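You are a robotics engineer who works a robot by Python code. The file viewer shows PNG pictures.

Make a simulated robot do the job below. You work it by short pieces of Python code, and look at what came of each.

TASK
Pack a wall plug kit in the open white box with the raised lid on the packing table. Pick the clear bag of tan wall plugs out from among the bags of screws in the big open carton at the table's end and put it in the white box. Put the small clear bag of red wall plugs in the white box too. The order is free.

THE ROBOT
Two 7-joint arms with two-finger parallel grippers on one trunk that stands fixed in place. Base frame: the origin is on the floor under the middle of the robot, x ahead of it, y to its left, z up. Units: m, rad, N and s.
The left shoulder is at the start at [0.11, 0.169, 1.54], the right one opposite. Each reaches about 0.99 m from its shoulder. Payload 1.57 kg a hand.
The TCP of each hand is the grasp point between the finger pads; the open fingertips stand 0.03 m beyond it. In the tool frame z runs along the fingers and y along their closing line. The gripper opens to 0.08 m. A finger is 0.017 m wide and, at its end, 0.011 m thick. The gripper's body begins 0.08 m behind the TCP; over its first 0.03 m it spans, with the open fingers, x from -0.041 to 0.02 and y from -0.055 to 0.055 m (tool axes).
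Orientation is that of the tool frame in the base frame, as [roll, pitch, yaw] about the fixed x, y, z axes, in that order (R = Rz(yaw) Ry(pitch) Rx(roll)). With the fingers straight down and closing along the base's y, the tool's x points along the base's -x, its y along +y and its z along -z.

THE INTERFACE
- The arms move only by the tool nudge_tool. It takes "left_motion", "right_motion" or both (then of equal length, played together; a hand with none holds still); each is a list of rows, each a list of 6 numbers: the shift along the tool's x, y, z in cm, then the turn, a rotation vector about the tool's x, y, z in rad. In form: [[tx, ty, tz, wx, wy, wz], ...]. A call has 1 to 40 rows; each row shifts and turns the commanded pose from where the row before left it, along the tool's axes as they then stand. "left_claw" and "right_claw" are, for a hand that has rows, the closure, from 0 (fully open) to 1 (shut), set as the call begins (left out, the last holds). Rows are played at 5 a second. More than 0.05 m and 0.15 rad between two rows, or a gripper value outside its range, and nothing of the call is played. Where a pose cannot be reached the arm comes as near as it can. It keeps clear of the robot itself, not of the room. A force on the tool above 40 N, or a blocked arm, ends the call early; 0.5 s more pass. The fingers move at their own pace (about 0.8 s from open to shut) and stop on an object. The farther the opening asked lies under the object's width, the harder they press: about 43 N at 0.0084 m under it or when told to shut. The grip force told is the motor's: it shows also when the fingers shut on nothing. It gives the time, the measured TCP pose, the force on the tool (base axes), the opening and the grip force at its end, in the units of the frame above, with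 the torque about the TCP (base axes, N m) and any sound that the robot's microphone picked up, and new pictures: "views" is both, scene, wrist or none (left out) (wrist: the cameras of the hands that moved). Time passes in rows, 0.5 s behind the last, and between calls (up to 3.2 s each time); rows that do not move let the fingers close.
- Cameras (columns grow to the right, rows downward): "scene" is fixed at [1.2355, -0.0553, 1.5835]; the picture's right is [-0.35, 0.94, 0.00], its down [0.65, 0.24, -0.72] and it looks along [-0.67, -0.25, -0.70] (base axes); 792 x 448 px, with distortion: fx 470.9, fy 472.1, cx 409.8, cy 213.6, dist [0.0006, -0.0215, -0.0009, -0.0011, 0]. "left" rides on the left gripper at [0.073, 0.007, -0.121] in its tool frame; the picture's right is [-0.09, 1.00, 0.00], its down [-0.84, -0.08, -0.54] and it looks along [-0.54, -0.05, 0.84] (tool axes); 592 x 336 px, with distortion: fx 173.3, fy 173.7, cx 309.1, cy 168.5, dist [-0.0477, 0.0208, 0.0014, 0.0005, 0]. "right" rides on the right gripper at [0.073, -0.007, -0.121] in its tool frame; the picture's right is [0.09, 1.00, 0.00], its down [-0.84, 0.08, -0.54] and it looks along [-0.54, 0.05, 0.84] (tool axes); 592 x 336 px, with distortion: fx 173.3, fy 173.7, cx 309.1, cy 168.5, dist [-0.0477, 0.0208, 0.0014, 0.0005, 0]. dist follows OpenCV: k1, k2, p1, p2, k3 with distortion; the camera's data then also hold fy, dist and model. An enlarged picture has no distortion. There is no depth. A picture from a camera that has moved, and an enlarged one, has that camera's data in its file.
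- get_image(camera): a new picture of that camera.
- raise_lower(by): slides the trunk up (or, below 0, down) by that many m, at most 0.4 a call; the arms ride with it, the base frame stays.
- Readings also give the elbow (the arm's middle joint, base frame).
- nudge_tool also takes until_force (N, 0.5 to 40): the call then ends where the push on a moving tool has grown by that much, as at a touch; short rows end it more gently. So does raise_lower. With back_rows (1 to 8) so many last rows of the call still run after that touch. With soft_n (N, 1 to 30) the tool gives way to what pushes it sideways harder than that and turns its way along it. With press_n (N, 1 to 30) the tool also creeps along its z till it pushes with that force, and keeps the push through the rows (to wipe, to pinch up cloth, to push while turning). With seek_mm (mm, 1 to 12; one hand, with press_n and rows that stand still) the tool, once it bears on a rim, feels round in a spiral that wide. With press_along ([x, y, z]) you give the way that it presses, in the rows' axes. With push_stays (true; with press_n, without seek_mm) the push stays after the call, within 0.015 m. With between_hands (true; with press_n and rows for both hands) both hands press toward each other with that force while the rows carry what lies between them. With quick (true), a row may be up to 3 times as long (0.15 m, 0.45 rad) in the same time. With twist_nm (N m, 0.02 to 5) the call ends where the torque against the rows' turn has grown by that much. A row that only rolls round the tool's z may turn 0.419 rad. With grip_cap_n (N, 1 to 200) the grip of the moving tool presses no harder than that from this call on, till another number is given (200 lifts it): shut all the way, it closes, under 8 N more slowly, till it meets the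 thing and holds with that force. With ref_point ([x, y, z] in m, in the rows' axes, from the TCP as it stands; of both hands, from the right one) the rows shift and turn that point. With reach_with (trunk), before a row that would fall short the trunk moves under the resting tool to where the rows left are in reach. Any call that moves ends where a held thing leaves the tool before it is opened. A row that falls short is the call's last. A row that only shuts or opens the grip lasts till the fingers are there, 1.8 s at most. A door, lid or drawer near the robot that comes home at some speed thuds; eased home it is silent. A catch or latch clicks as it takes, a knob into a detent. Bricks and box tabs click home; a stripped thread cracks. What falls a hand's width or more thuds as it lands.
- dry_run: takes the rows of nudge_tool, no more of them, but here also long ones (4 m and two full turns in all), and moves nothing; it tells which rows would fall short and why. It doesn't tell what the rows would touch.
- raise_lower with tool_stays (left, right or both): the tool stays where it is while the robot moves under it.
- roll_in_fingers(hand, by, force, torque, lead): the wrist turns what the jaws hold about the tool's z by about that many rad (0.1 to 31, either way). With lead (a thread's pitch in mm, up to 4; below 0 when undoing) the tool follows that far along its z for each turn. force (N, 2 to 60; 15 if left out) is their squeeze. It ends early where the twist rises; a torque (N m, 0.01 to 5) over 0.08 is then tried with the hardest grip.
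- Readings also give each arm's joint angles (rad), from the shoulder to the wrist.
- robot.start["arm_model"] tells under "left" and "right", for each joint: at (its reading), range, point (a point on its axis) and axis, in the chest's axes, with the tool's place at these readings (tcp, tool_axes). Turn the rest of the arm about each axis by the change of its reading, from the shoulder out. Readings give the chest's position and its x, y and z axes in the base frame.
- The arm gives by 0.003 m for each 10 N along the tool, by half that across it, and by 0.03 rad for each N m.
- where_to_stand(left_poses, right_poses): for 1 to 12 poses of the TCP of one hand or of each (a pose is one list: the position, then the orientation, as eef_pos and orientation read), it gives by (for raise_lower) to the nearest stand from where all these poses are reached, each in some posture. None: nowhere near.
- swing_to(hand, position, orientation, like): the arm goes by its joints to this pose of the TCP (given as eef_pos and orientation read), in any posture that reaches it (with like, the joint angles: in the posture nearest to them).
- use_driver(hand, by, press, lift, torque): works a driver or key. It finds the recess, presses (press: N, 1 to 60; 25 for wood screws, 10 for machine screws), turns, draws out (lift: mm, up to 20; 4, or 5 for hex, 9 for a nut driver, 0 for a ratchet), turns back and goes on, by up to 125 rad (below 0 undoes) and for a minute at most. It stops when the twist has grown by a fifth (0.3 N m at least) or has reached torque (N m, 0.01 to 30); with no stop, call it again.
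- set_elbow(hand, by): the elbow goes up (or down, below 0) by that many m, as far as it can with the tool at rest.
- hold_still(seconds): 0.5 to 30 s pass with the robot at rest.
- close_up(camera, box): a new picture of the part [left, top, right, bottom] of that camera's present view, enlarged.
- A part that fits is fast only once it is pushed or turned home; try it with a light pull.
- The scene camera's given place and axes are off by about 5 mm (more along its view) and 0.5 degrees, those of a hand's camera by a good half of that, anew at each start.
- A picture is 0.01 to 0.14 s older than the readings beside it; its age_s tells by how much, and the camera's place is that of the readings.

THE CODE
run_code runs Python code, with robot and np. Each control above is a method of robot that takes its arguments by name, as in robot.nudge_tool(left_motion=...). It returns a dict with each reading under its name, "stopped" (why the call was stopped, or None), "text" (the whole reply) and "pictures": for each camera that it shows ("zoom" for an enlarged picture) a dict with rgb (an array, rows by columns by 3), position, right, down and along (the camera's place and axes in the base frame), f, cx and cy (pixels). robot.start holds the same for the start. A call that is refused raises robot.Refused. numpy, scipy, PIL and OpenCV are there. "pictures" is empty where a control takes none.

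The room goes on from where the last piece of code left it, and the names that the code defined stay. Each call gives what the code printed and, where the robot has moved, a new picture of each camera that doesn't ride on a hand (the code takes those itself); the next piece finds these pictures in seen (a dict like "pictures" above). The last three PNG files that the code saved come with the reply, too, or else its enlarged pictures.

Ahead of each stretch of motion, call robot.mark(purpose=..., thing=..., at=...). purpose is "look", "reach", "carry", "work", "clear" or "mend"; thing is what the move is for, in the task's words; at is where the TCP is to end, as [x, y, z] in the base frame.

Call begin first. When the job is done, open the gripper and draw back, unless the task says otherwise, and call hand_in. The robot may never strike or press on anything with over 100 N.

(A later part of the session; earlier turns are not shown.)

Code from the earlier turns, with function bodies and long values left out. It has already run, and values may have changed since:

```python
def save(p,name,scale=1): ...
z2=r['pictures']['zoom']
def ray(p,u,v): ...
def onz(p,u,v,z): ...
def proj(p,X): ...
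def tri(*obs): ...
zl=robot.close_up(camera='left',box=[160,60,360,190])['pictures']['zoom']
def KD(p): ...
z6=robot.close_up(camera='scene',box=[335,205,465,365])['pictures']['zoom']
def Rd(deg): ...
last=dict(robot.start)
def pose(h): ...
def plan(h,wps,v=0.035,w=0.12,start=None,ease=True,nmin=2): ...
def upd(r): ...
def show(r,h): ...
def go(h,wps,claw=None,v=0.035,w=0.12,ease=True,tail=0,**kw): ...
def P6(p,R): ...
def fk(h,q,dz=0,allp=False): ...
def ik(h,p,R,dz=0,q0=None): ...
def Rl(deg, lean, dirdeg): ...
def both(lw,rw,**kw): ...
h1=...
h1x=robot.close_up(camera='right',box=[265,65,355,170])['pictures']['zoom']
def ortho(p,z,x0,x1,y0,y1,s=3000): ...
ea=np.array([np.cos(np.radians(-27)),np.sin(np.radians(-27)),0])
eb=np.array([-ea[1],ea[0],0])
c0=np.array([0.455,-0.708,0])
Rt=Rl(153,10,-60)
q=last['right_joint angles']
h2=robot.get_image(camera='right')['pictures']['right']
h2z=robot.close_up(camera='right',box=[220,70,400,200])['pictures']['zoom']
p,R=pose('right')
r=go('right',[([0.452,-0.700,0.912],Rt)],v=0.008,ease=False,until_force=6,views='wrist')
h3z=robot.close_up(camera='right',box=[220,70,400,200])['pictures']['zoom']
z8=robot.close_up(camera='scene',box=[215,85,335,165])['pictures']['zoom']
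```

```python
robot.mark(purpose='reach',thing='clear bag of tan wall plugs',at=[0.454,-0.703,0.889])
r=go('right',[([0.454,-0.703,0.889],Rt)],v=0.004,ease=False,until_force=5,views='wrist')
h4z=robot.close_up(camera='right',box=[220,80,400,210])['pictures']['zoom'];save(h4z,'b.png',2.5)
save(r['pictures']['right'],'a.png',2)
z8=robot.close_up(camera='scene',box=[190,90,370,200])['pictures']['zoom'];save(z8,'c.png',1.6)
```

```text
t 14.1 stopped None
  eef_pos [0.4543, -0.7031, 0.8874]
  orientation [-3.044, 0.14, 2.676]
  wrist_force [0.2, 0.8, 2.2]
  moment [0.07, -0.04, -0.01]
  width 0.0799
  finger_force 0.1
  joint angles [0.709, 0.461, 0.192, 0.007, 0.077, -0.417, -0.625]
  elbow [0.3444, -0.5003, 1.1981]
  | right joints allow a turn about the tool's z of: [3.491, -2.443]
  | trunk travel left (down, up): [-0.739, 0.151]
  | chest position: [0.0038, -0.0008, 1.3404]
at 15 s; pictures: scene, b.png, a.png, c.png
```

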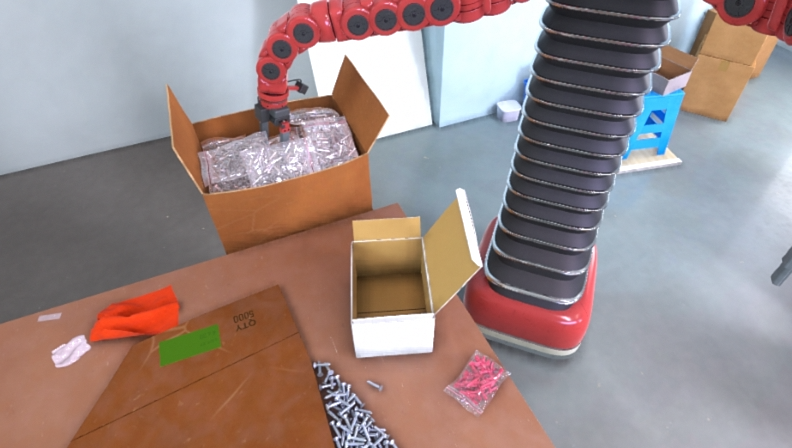

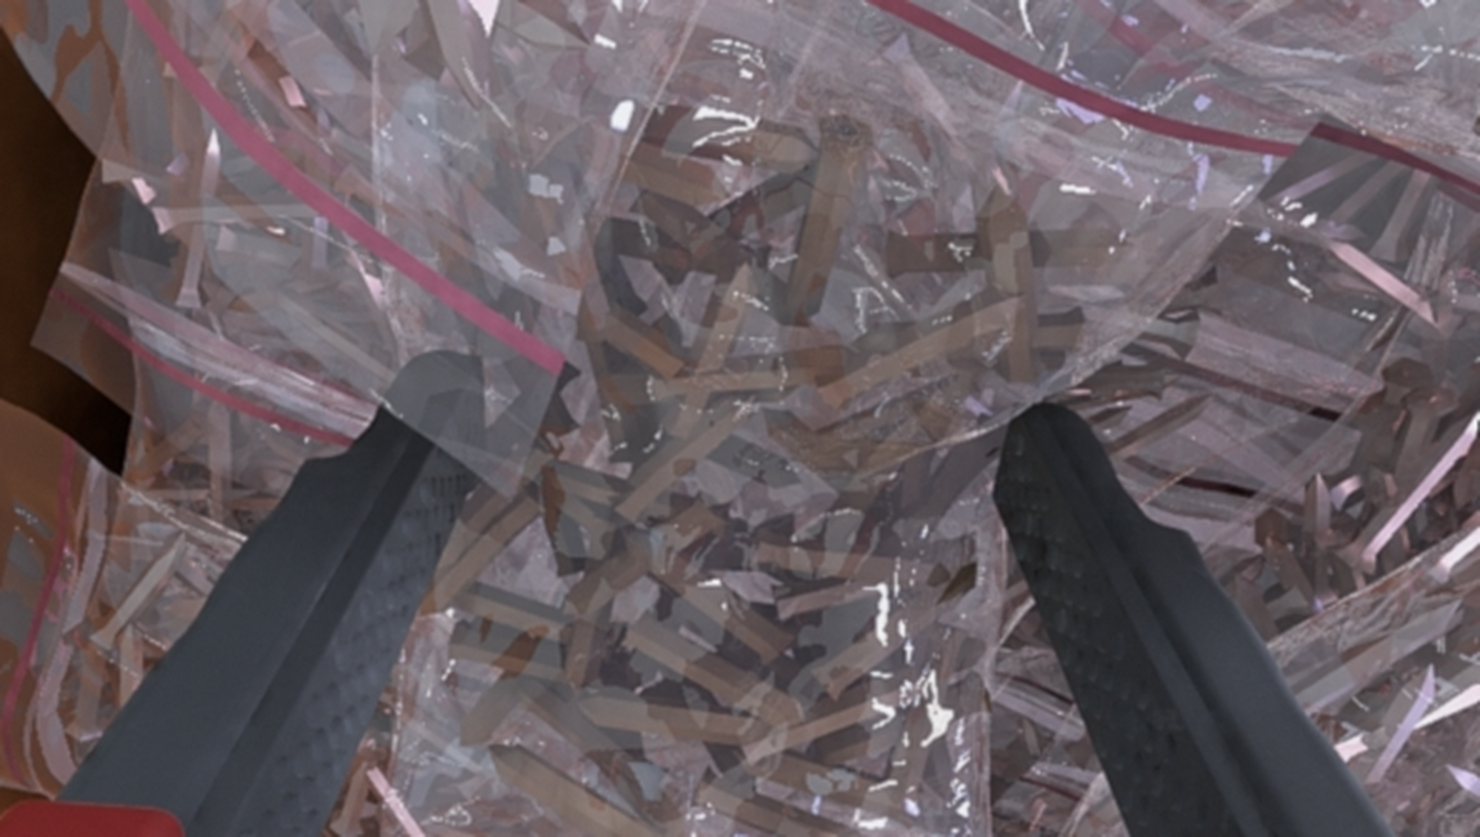

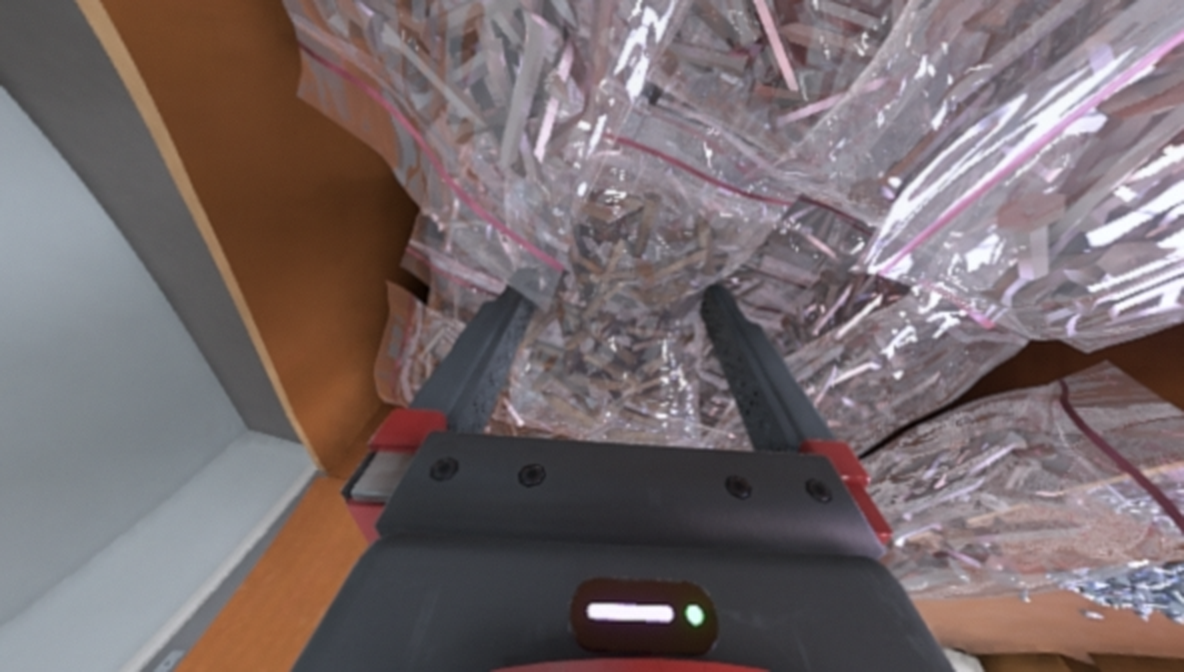

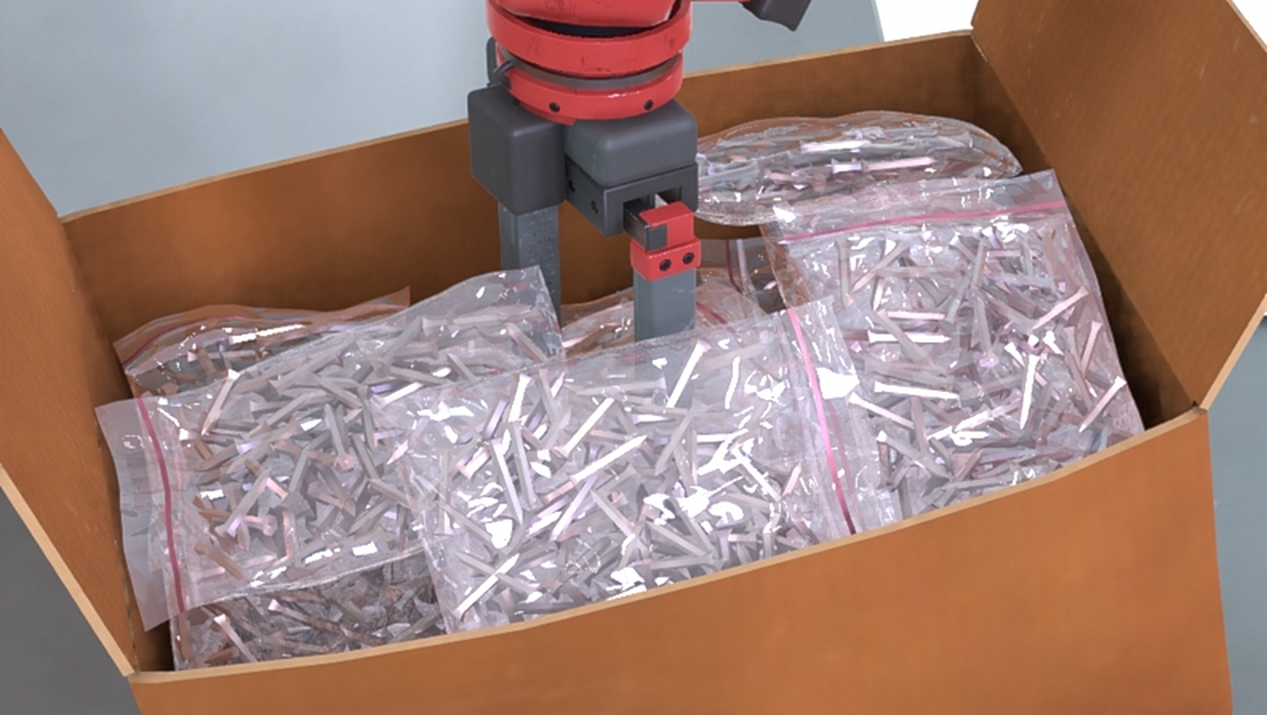

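```python
robot.mark(purpose='reach',thing='clear bag of tan wall plugs',at=[0.455,-0.704,0.883])
r=upd(robot.nudge_tool(right_motion=[[0,0,0.25,0,0,0]]*2+[[0]*6]*5,right_claw=1,grip_cap_n=25,views='wrist'));show(r,'right')
h5z=robot.close_up(camera='right',box=[220,80,400,210])['pictures']['zoom'];save(h5z,'b.png',2.5)
save(r['pictures']['right'],'a.png',2)
z8=robot.close_up(camera='scene',box=[190,90,370,200])['pictures']['zoom'];save(z8,'c.png',1.6)
```

```text
t 17.4 stopped None
  eef_pos [0.4545, -0.7051, 0.8825]
  orientation [-3.04, 0.142, 2.68]
  wrist_force [0.5, 0.2, 1.3]
  moment [0.03, 0.01, -0.02]
  width 0.0332
  finger_force 4.7
  joint angles [0.759, 0.459, 0.159, 0.005, 0.063, -0.412, -0.613]
  elbow [0.3437, -0.502, 1.1936]
  | right joints allow a turn about the tool's z of: [3.491, -2.443]
  | trunk travel left (down, up): [-0.739, 0.151]
  | chest position: [0.004, -0.0008, 1.3404]
at 19 s; pictures: scene, b.png, a.png, c.png
```

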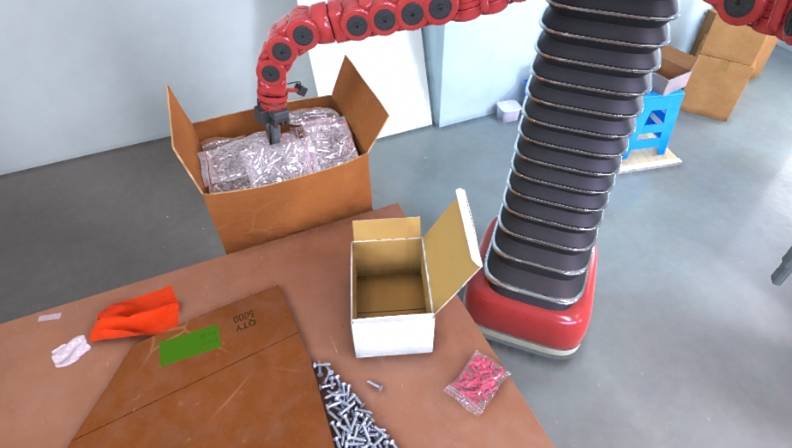

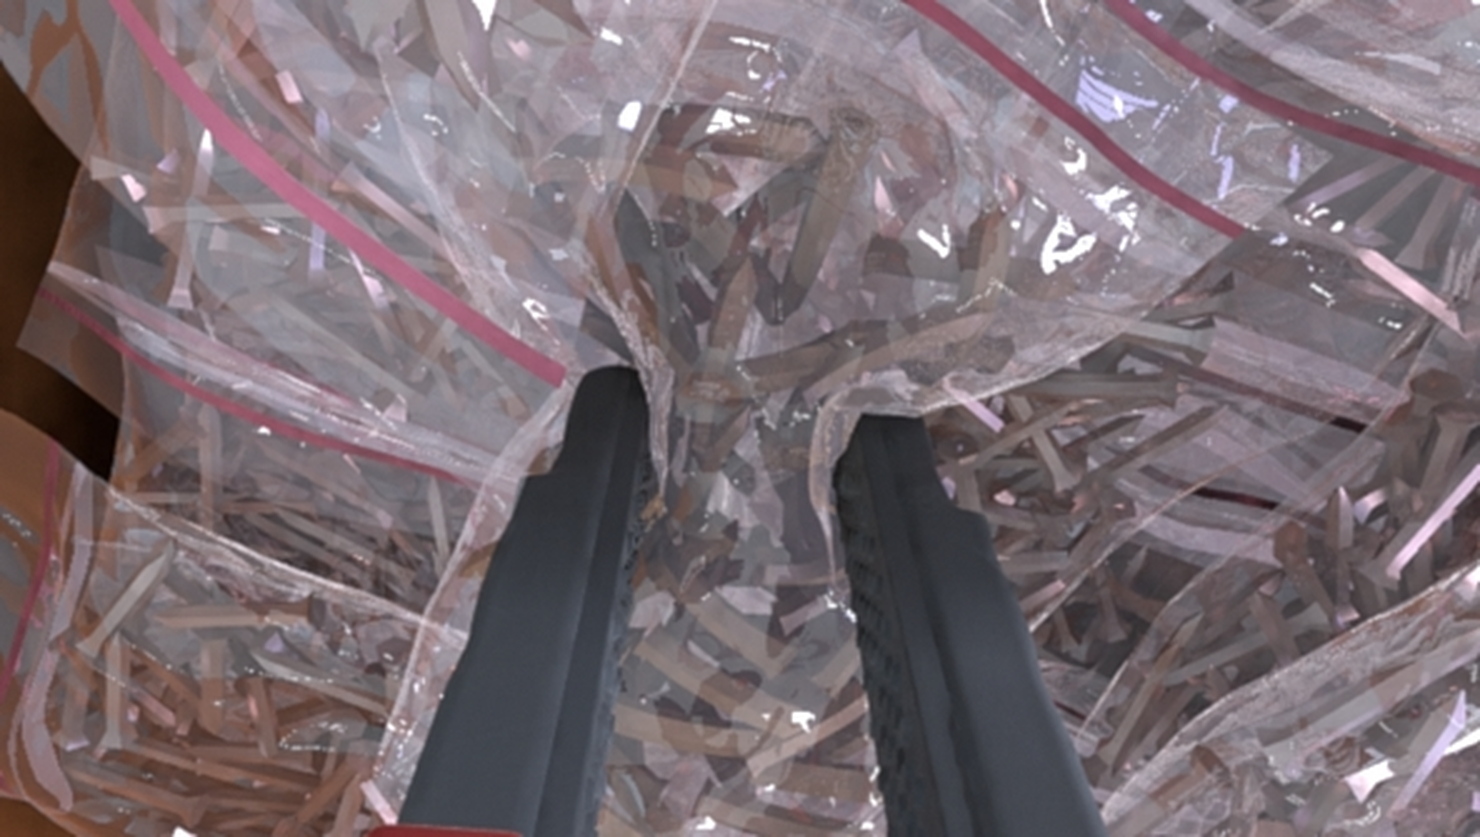

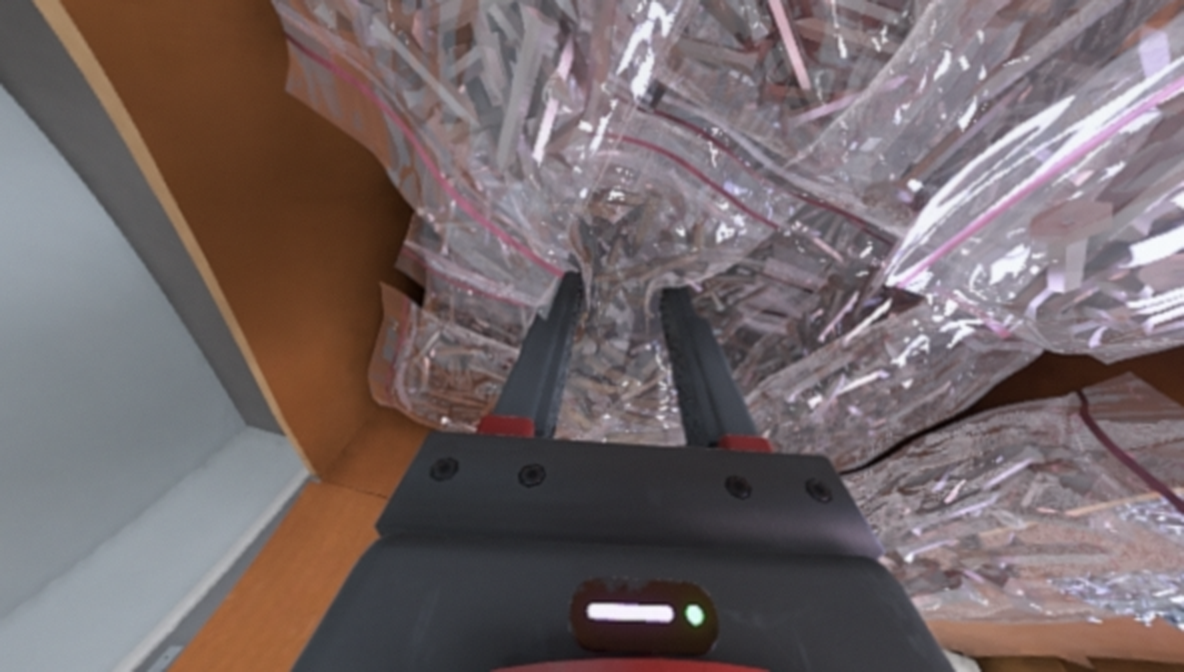

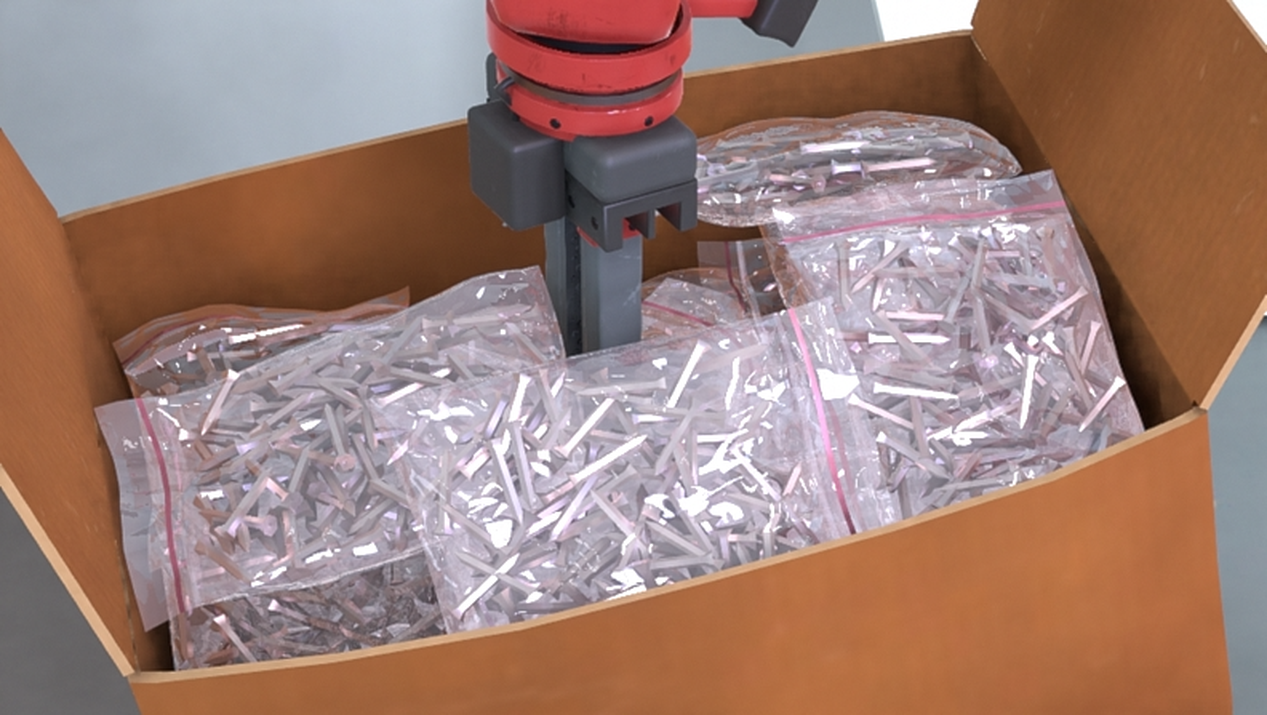

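```python
r=upd(robot.hold_still(seconds=0.5));show(r,'right')
h5z=robot.close_up(camera='right',box=[220,80,400,210])['pictures']['zoom'];save(h5z,'b.png',2.5)
```

```text
t 22.9 stopped None
  eef_pos [0.4549, -0.7049, 0.8826]
  orientation [-3.038, 0.145, 2.682]
  wrist_force [-0.9, -0.5, 1.5]
  moment [-0.03, -0.01, -0.01]
  width 0.0058
  finger_force 23.8
  joint angles [0.747, 0.459, 0.166, 0.005, 0.066, -0.41, -0.614]
  elbow [0.3437, -0.502, 1.1936]
  | trunk travel left (down, up): [-0.739, 0.151]
  | chest position: [0.004, -0.0008, 1.3404]
at 23 s; pictures: scene, b.png
```

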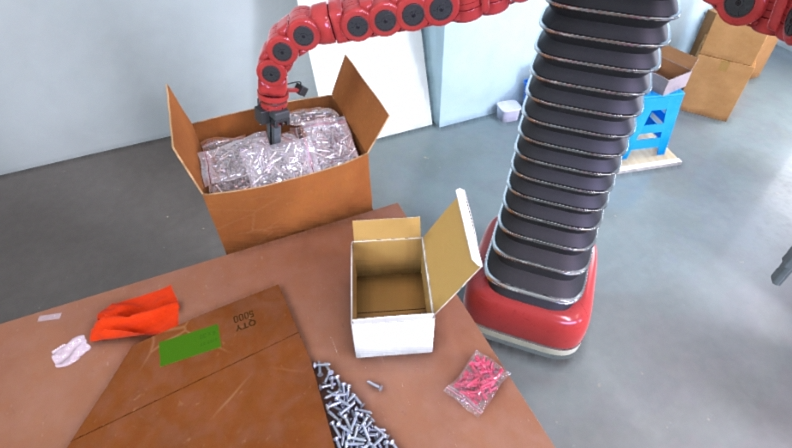

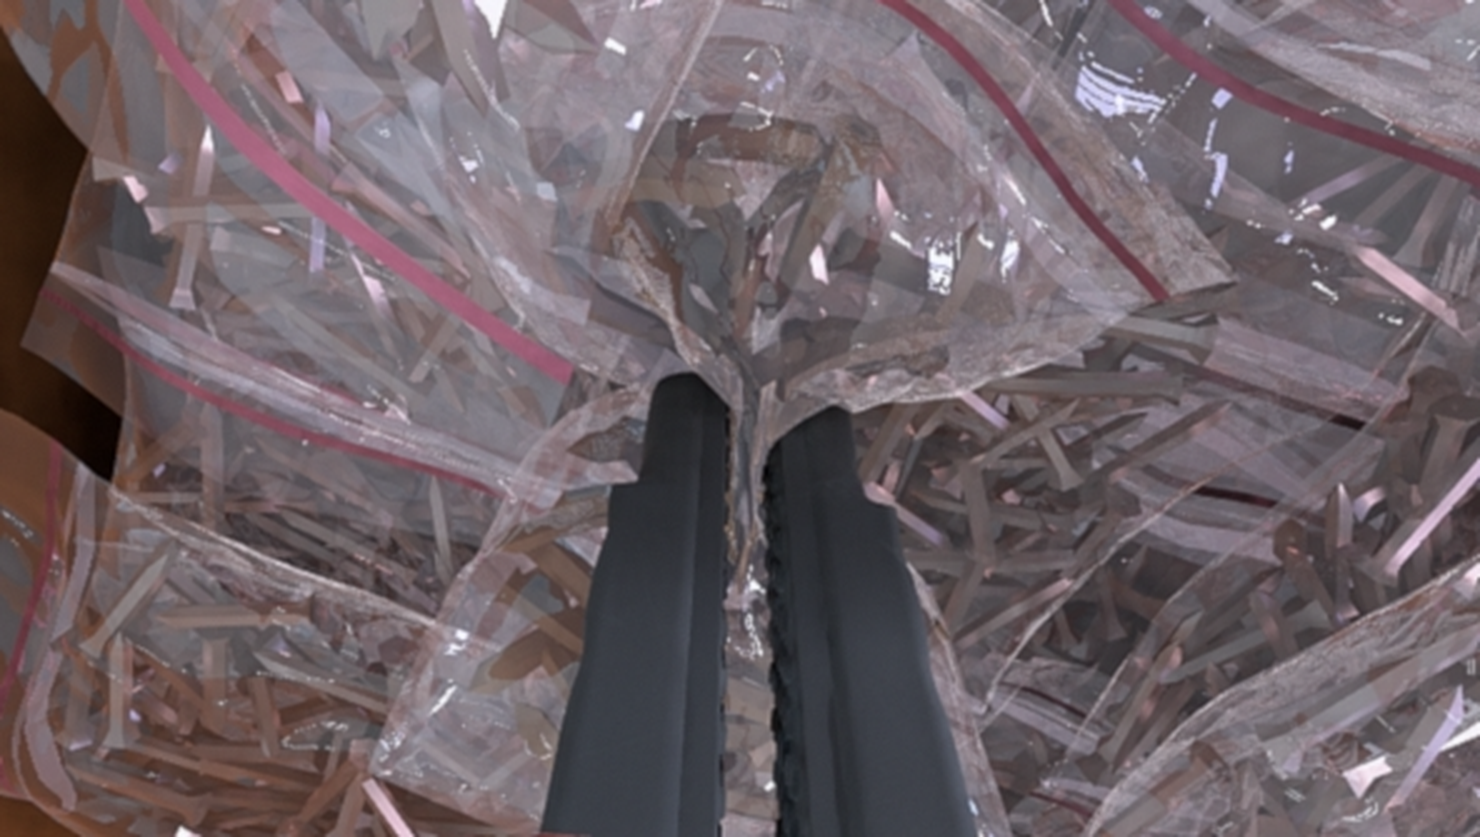

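```python
Rt2=Rl(153,14,-65)
w=[([0.458,-0.72,0.91],Rl(153,13,-65)),([0.46,-0.73,0.985],Rt2)]
d=robot.dry_run(right_motion=plan('right',w,v=0.012))['text'];print(d)
if 'would fall short' not in d:
    robot.mark(purpose='carry',thing='clear bag of tan wall plugs',at=[0.46,-0.73,0.985])
    r=go('right',w,v=0.012,views='wrist')
    save(r['pictures']['right'],'a.png',2)
    z8=robot.close_up(camera='scene',box=[190,80,370,190])['pictures']['zoom'];save(z8,'c.png',1.6)
```

```text
every row is in reach
t 29.5 stopped None
  eef_pos [0.4605, -0.7304, 0.9851]
  orientation [-2.993, 0.189, 2.688]
  wrist_force [-0.8, -0.1, -2.1]
  moment [-0.02, 0.01, -0.02]
  width 0.0058
  finger_force 22.8
  joint angles [0.632, 0.471, 0.257, 0.08, 0.079, -0.504, -0.654]
  elbow [0.3468, -0.4963, 1.2353]
  | right joints allow a turn about the tool's z of: [3.665, -2.443]
  | trunk travel left (down, up): [-0.739, 0.151]
  | chest position: [0.0042, -0.0007, 1.3423]
at 30 s; pictures: scene, a.png, c.png
```

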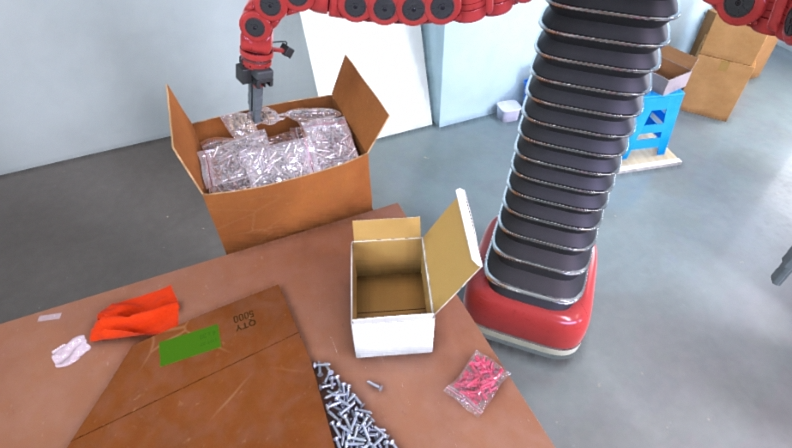

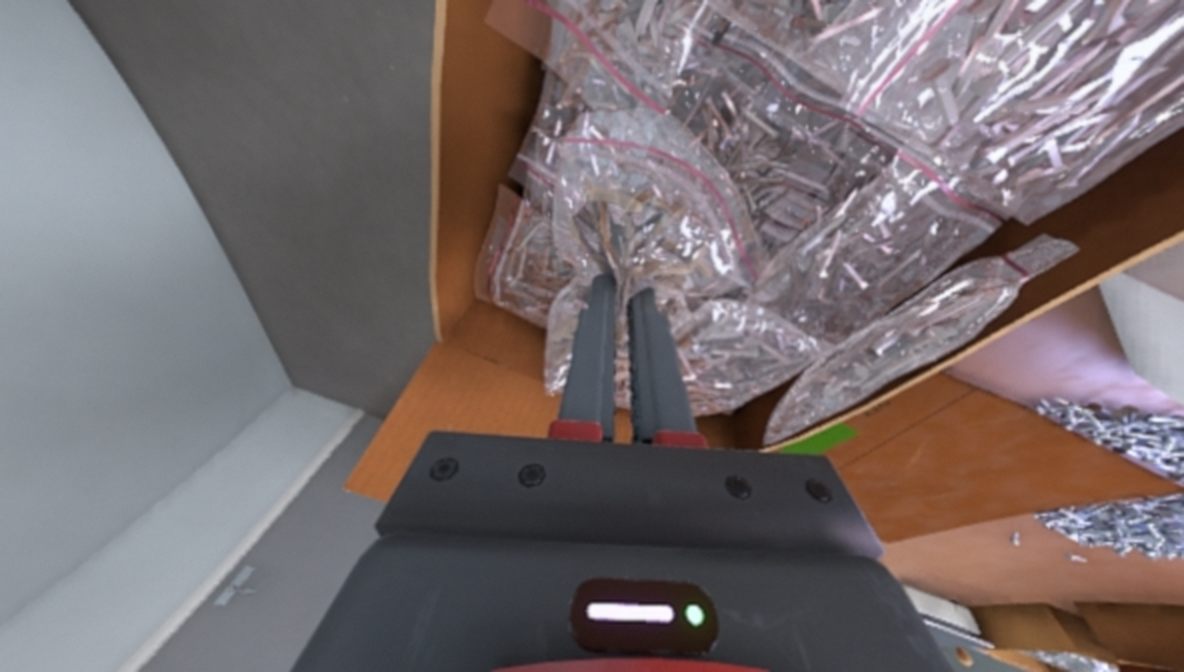

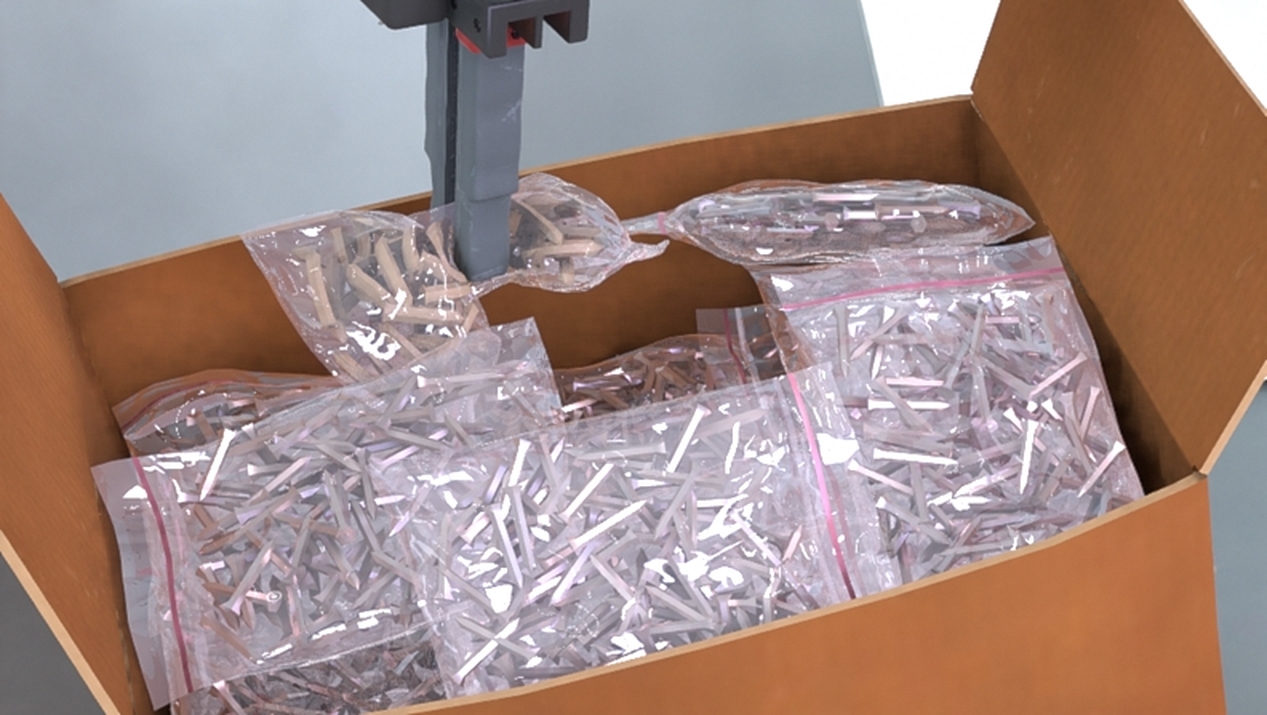

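```python
w=[([0.452,-0.73,1.03],Rt2),([0.46,-0.72,1.095],Rl(156,14,-60))]
d=robot.dry_run(right_motion=plan('right',w,v=0.018))['text'];print(d)
if 'would fall short' not in d:
    robot.mark(purpose='carry',thing='clear bag of tan wall plugs',at=[0.46,-0.72,1.095])
    r=go('right',w,v=0.018,views='wrist')
    h6=r['pictures']['right'];save(h6,'a.png',2)
    z8=robot.close_up(camera='scene',box=[160,40,380,200])['pictures']['zoom'];save(z8,'c.png',2)
```

```text
every row is in reach
t 32.3 stopped None
  eef_pos [0.4593, -0.7195, 1.0943]
  orientation [-2.995, 0.2, 2.733]
  wrist_force [0.3, 0.4, 0.3]
  moment [-0.02, -0.02, 0.01]
  width 0.0056
  finger_force 23.3
  joint angles [0.461, 0.543, 0.368, 0.089, 0.0, -0.572, -0.777]
  elbow [0.3565, -0.4852, 1.3086]
  | right joints allow a turn about the tool's z of: [3.665, -2.443]
  | trunk travel left (down, up): [-0.739, 0.151]
  | chest position: [0.0051, -0.0002, 1.3405]
at 33 s; pictures: scene, a.png, c.png
```

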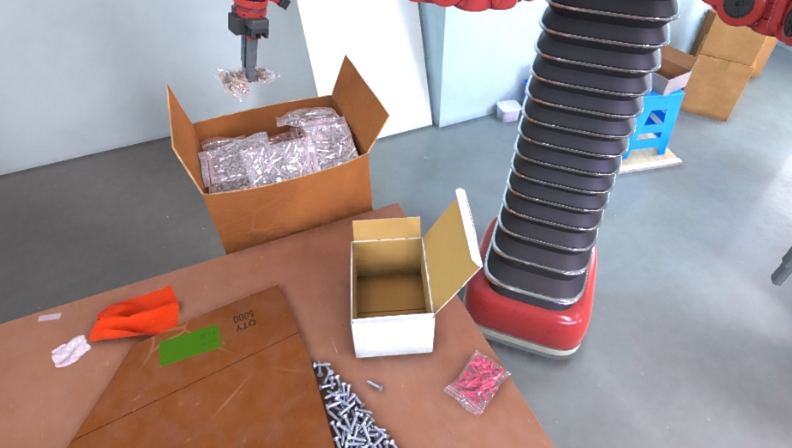

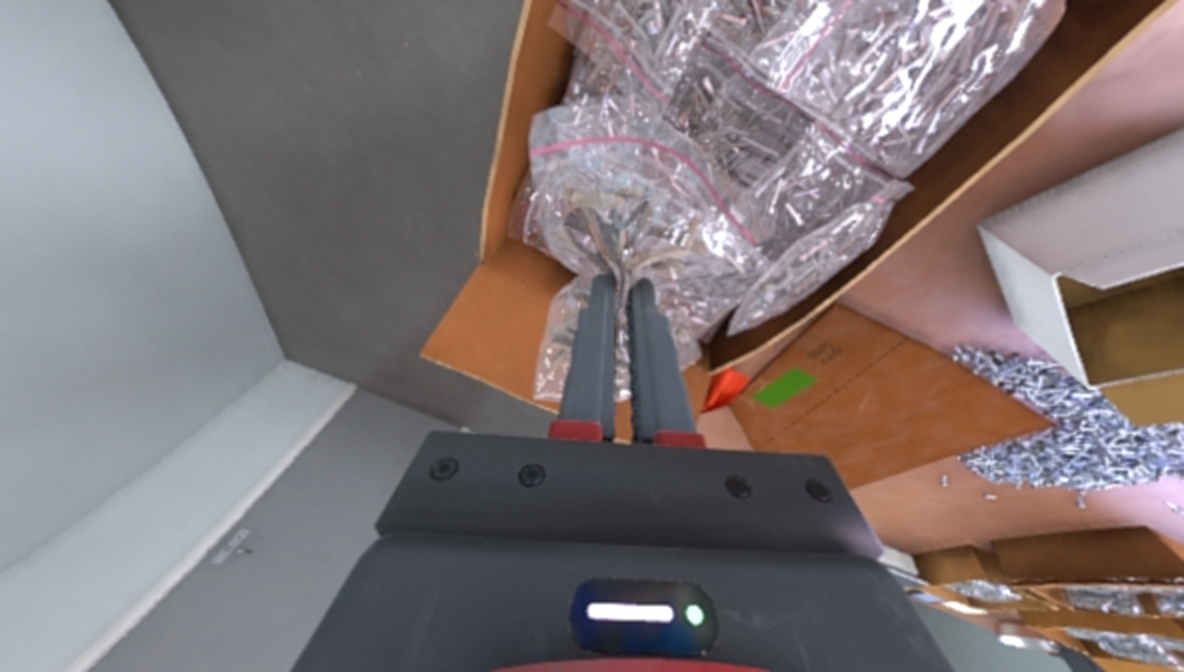

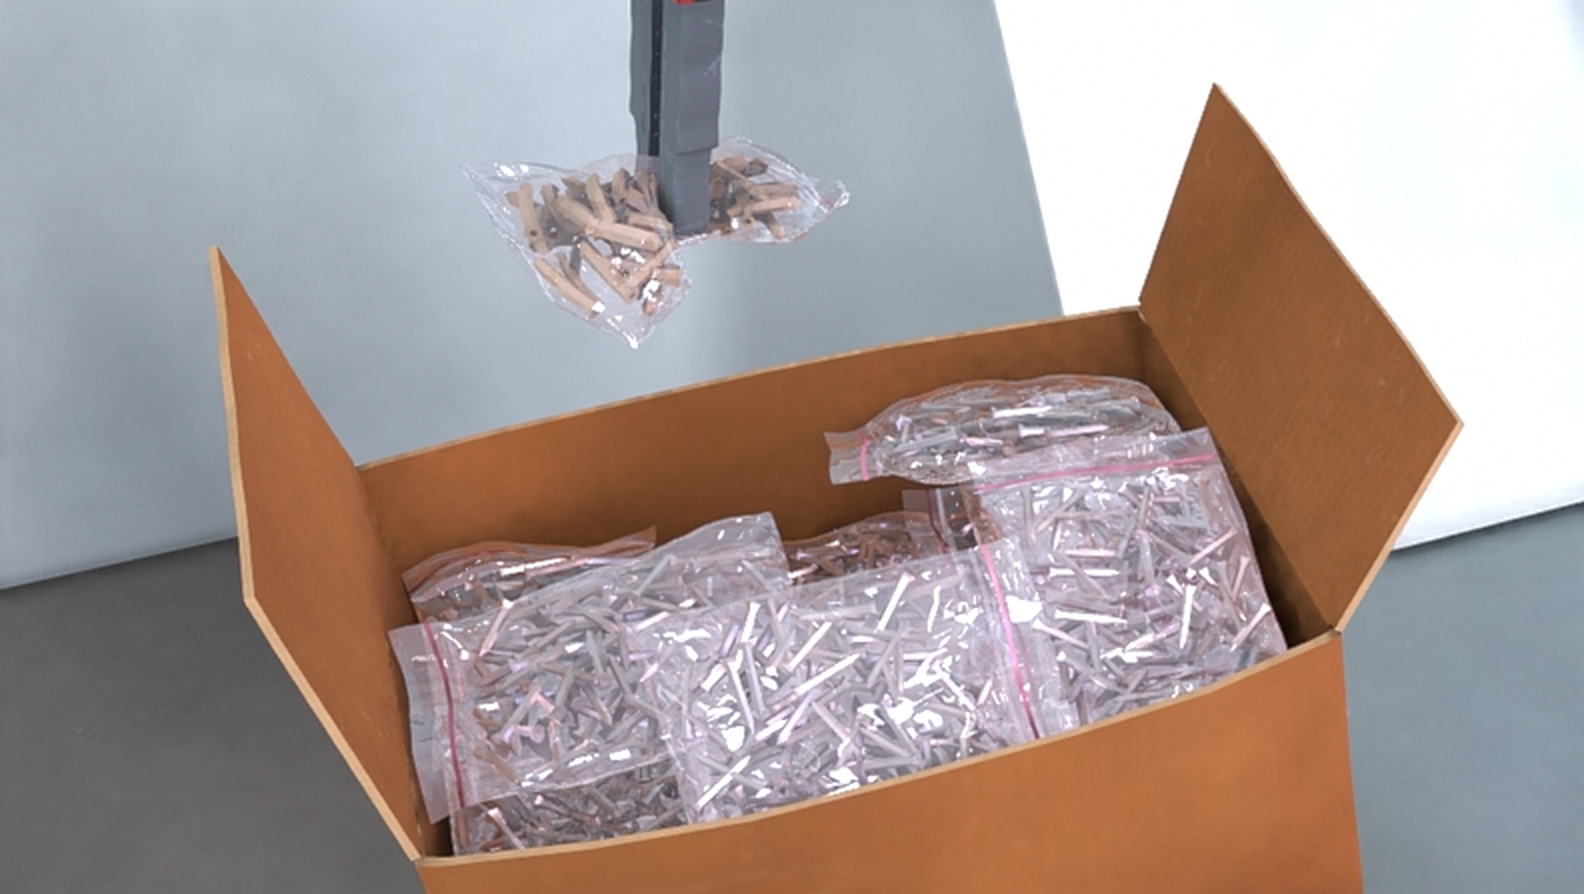

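```python
p,R=pose('right')
for a,b in [((463,165),(533,400)),((635,348),(701,360)),((845,195),(772,232)),((740,137),(533,113))]:
    X,e=tri((z8,a[0]/2,a[1]/2),(h6,b[0]/2,b[1]/2));print(X,e,R.inv().apply(X-p).round(3))
print('FL',tri((z2,252,123),(zl,267/2,321/2),(h1,902/2,327/2)))
print('FR',tri((z2,374,116),(zl,474/2,172/2),(h1,1044/2,273/2)))
print('NR',tri((z2,394,249),(zl,712/2,488/2),(h1,1059/2,363/2)))
print('NL',tri((z6,391/1.5,495/1.5),(h1,938/2,411/2)))
print('nflapR',tri((z6,736/1.5,455/1.5),(zl,720/2,549/2),(h1,1094/2,395/2)))
print('flapR',tri((z2,370,81),(zl,398/2,140/2),(h1,1079/2,254/2)))
print('flapL',tri((z2,254,86),(zl,187/2,314/2),(h1,924/2,335/2)))
```

```text
[ 0.4966 -0.7841  1.0983] [0.0022, 0.0022] [-0.059 -0.043  0.014]
[ 0.5261 -0.6997  1.0538] [0.0007, 0.0007] [-0.044  0.052  0.043]
[ 0.4376 -0.6576  1.0817] [0.0011, 0.0011] [ 0.046  0.048 -0.004]
[ 0.384  -0.7358  1.0653] [0.0065, 0.0065] [ 0.067 -0.042  0.022]
FL (array([ 0.6655, -0.3902,  0.8675]), [0.0054, 0.006, 0.0016])
FR (array([ 0.6129, -0.2584,  0.8767]), [0.004, 0.0097, 0.0113])
NR (array([ 0.7777, -0.178 ,  0.8693]), [0.0052, 0.0058, 0.0046])
NL (array([ 0.8361, -0.3118,  0.8665]), [0.0005, 0.0005])
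nflapR (array([ 0.7983, -0.1725,  0.9067]), [0.0047, 0.0055, 0.0043])
flapR (array([ 0.5869, -0.2719,  0.9056]), [0.0045, 0.0044, 0.0035])
flapL (array([ 0.6474, -0.3954,  0.9096]), [0.0055, 0.0056, 0.0036])
at 33 s; pictures: none, as the robot has not moved
```

```python
z9=robot.close_up(camera='scene',box=[410,180,510,320])['pictures']['zoom'];save(z9,'a.png',2)
tf=tri((z2,432,35),(zl,488/2,128/2));tn=tri((z2,459,152),(zl,768/2,556/2));print(tf,tn)
FL=np.array([.6655,-.390,.87]);FR=np.array([.606,-.259,.87]);NR=np.array([.7775,-.178,.87]);NL=np.array([.836,-.311,.87])
LF=np.array([.575,-.189,1.0]);LN=np.array([.744,-.110,1.0]);dn=np.array([0,0,-.118])
def quad(a,b,c,d,n=25):
    s,t=np.meshgrid(np.linspace(0,1,n),np.linspace(0,1,n));s=s.reshape(-1,1);t=t.reshape(-1,1)
    a,b,c,d=map(np.array,(a,b,c,d))
    return (a*(1-s)+b*s)*(1-t)+(d*(1-s)+c*s)*t
BOX=np.vstack([quad(FR,NR,LN,LF),quad(LF,LN,tn[0],tf[0]),quad(FL,FR,[.587,-.271,.908],[.647,-.394,.91]),quad(NL,NR,[.799,-.172,.907],[.856,-.298,.907])]+[quad(a,b,b+dn,a+dn) for a,b in ((FL,FR),(FR,NR),(NR,NL),(NL,FL))])
def segd(P_,a,b):
    t=np.clip((P_-a)@(b-a)/((b-a)@(b-a)),0,1);return np.linalg.norm(P_-a-t[:,None]*(b-a),axis=1).min()
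def boxd(Q,lo,hi): return np.linalg.norm(np.maximum(np.maximum(np.array(lo)-Q,Q-np.array(hi)),0),axis=1).min()
def clear(q,dz):
    J=fk('right',q,dz,True);p,R=fk('right',q,dz)
    w0=J[5]+(J[4]-J[5])/np.linalg.norm(J[4]-J[5])*0.05
    ch=[J[1],J[2],J[3],J[4],w0,J[6],p-R[:,2]*0.12]
    arm=min(segd(BOX,ch[i],ch[i+1]) for i in range(len(ch)-1))-0.04
    Q=(BOX-p)@R
    return dict(arm=round(float(arm),3),body=round(float(boxd(Q,[-.041,-.057,-.125],[.02,.057,-.075])),3),cam=round(float(boxd(Q,[.03,-.025,-.16],[.105,.025,-.108])),3),fing=round(float(boxd(Q,[-.01,-.055,-.08],[.01,.055,.03])),3))
q=[1.3,0.5,0.1,0,0,-0.5,0]
for lean in (0,5,10):
  for dz in (-0.19,-0.22,-0.25,-0.28,-0.31):
    qq,e=ik('right',np.array([0.724,-0.288,0.81]),Rl(205,lean,-10),dz,q);print(lean,dz,round(e,3),qq.round(2),clear(qq,dz))
```

```text
(array([ 0.5792, -0.1997,  0.996 ]), [0.0055, 0.0055]) (array([ 0.7421, -0.1285,  1.0098]), [0.0037, 0.0037])
0 -0.19 0.021 [ 0.06  0.42  0.07  0.1   0.04 -0.55 -0.62] {'arm': 0.048, 'body': 0.016, 'cam': 0.01, 'fing': 0.011}
0 -0.22 0.014 [ 0.06  0.44  0.07  0.1   0.03 -0.57 -0.62] {'arm': 0.05, 'body': 0.018, 'cam': 0.009, 'fing': 0.014}
0 -0.25 0.01 [ 0.06  0.46  0.06  0.1   0.03 -0.59 -0.62] {'arm': 0.052, 'body': 0.02, 'cam': 0.009, 'fing': 0.016}
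0 -0.28 0.006 [ 0.07  0.48  0.06  0.1   0.02 -0.61 -0.62] {'arm': 0.05, 'body': 0.021, 'cam': 0.01, 'fing': 0.016}
0 -0.31 0.004 [ 0.07  0.5   0.06  0.1   0.01 -0.63 -0.62] {'arm': 0.043, 'body': 0.02, 'cam': 0.011, 'fing': 0.015}
5 -0.19 0.006 [ 0.06  0.42  0.06  0.1   0.04 -0.53 -0.62] {'arm': 0.049, 'body': 0.017, 'cam': 0.001, 'fing': 0.014}
5 -0.22 0.0 [ 0.14  0.44  0.01  0.1   0.   -0.55 -0.59] {'arm': 0.051, 'body': 0.019, 'cam': 0.003, 'fing': 0.012}
5 -0.25 0.0 [ 0.29  0.46 -0.1   0.1  -0.04 -0.56 -0.54] {'arm': 0.051, 'body': 0.019, 'cam': 0.003, 'fing': 0.012}
5 -0.28 0.0 [ 0.35  0.48 -0.15  0.09 -0.05 -0.57 -0.51] {'arm': 0.051, 'body': 0.019, 'cam': 0.003, 'fing': 0.012}
5 -0.31 0.0 [ 0.39  0.5  -0.17  0.09 -0.03 -0.59 -0.5 ] {'arm': 0.051, 'body': 0.019, 'cam': 0.003, 'fing': 0.012}
10 -0.19 0.0 [ 0.34  0.42 -0.14  0.09 -0.1  -0.49 -0.52] {'arm': 0.045, 'body': 0.014, 'cam': 0.0, 'fing': 0.01}
10 -0.22 0.0 [ 0.43  0.44 -0.2   0.08 -0.12 -0.5  -0.48] {'arm': 0.045, 'body': 0.014, 'cam': 0.0, 'fing': 0.01}
10 -0.25 0.0 [ 0.49  0.47 -0.25  0.07 -0.11 -0.51 -0.46] {'arm': 0.045, 'body': 0.014, 'cam': 0.0, 'fing': 0.01}
10 -0.28 0.0 [ 0.53  0.49 -0.27  0.07 -0.09 -0.53 -0.44] {'arm': 0.045, 'body': 0.014, 'cam': 0.0, 'fing': 0.01}
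10 -0.31 0.0 [ 0.56  0.51 -0.29  0.07 -0.06 -0.55 -0.43] {'arm': 0.045, 'body': 0.014, 'cam': 0.0, 'fing': 0.01}
at 37 s; pictures: a.png
```

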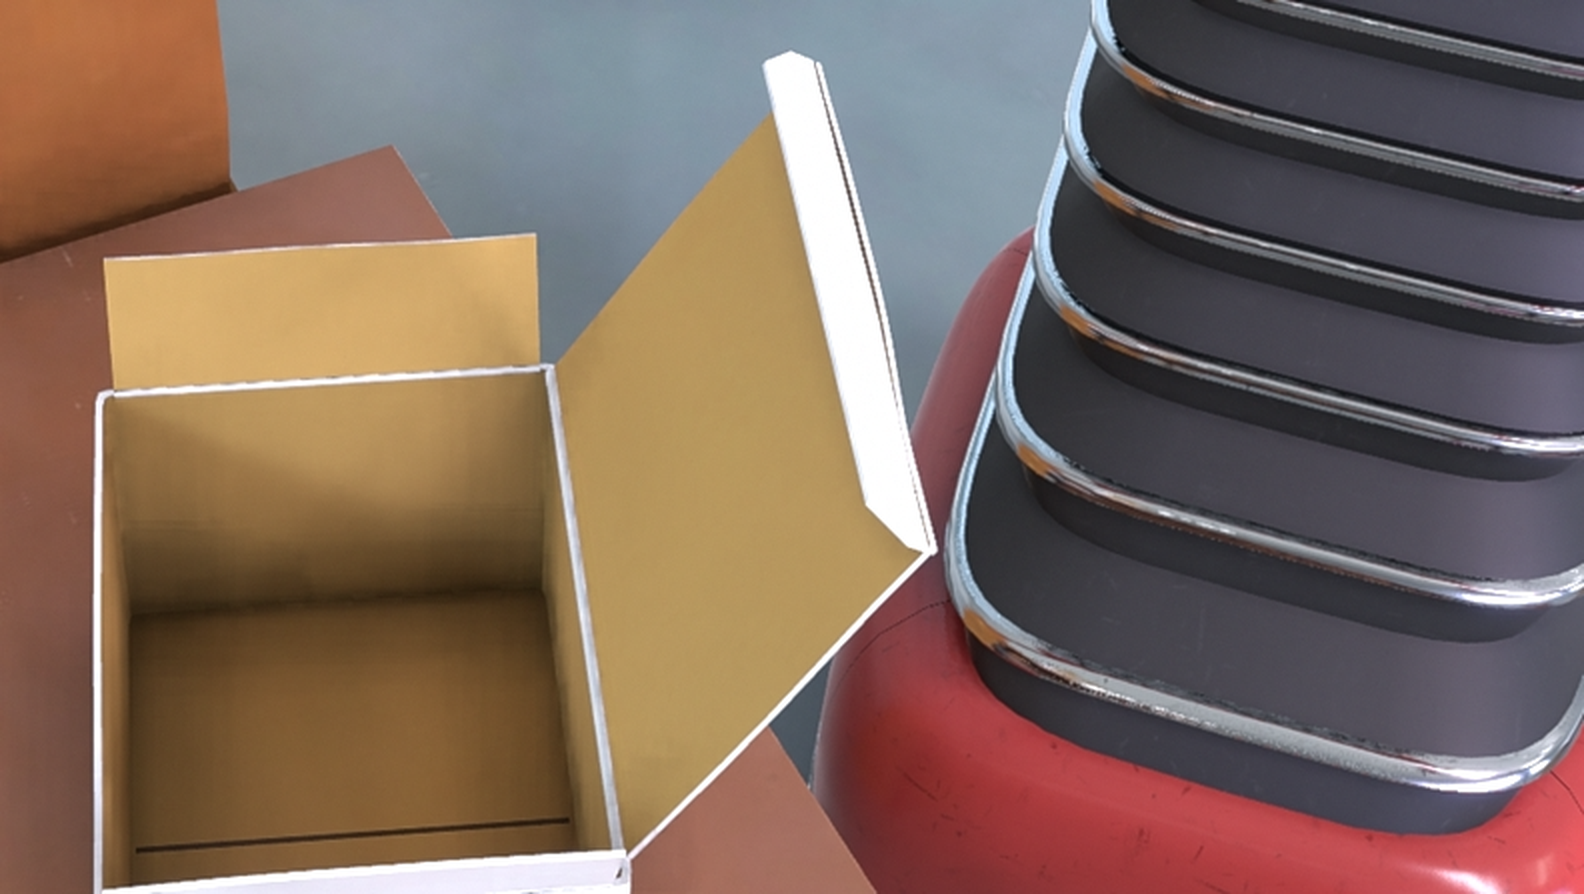

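```python
Rb_=Rl(205,4,-10)
w=[([0.56,-0.58,1.09],Rl(173,10,-43)),([0.67,-0.42,1.05],Rl(192,7,-25)),([0.726,-0.284,1.0],Rb_)]
d=robot.dry_run(right_motion=plan('right',w,v=0.035))['text'];print(d)
if 'would fall short' not in d:
    robot.mark(purpose='carry',thing='clear bag of tan wall plugs',at=[0.726,-0.284,1.0])
    r=go('right',w,v=0.035,views='wrist')
    h7=r['pictures']['right'];save(h7,'a.png',2)
    z8=robot.close_up(camera='scene',box=[300,60,500,360])['pictures']['zoom'];save(z8,'c.png',2)
    z10=robot.close_up(camera='scene',box=[330,80,460,240])['pictures']['zoom'];save(z10,'b.png',2)
```

```text
every row is in reach
t 44.3 stopped None
  eef_pos [0.7268, -0.282, 1.0017]
  orientation [-3.103, 0.059, -2.704]
  wrist_force [1.1, -0.5, 0.0]
  moment [-0.02, -0.05, -0.01]
  width 0.0055
  finger_force 21.8
  joint angles [-0.197, 0.539, 0.26, 0.012, -0.009, -0.529, -0.763]
  elbow [0.5198, -0.2209, 1.2836]
  | right joints allow a turn about the tool's z of: [3.665, -2.443]
  | trunk travel left (down, up): [-0.739, 0.151]
  | chest position: [0.0057, 0.0013, 1.3398]
at 46 s; pictures: scene, a.png, c.png, b.png
```

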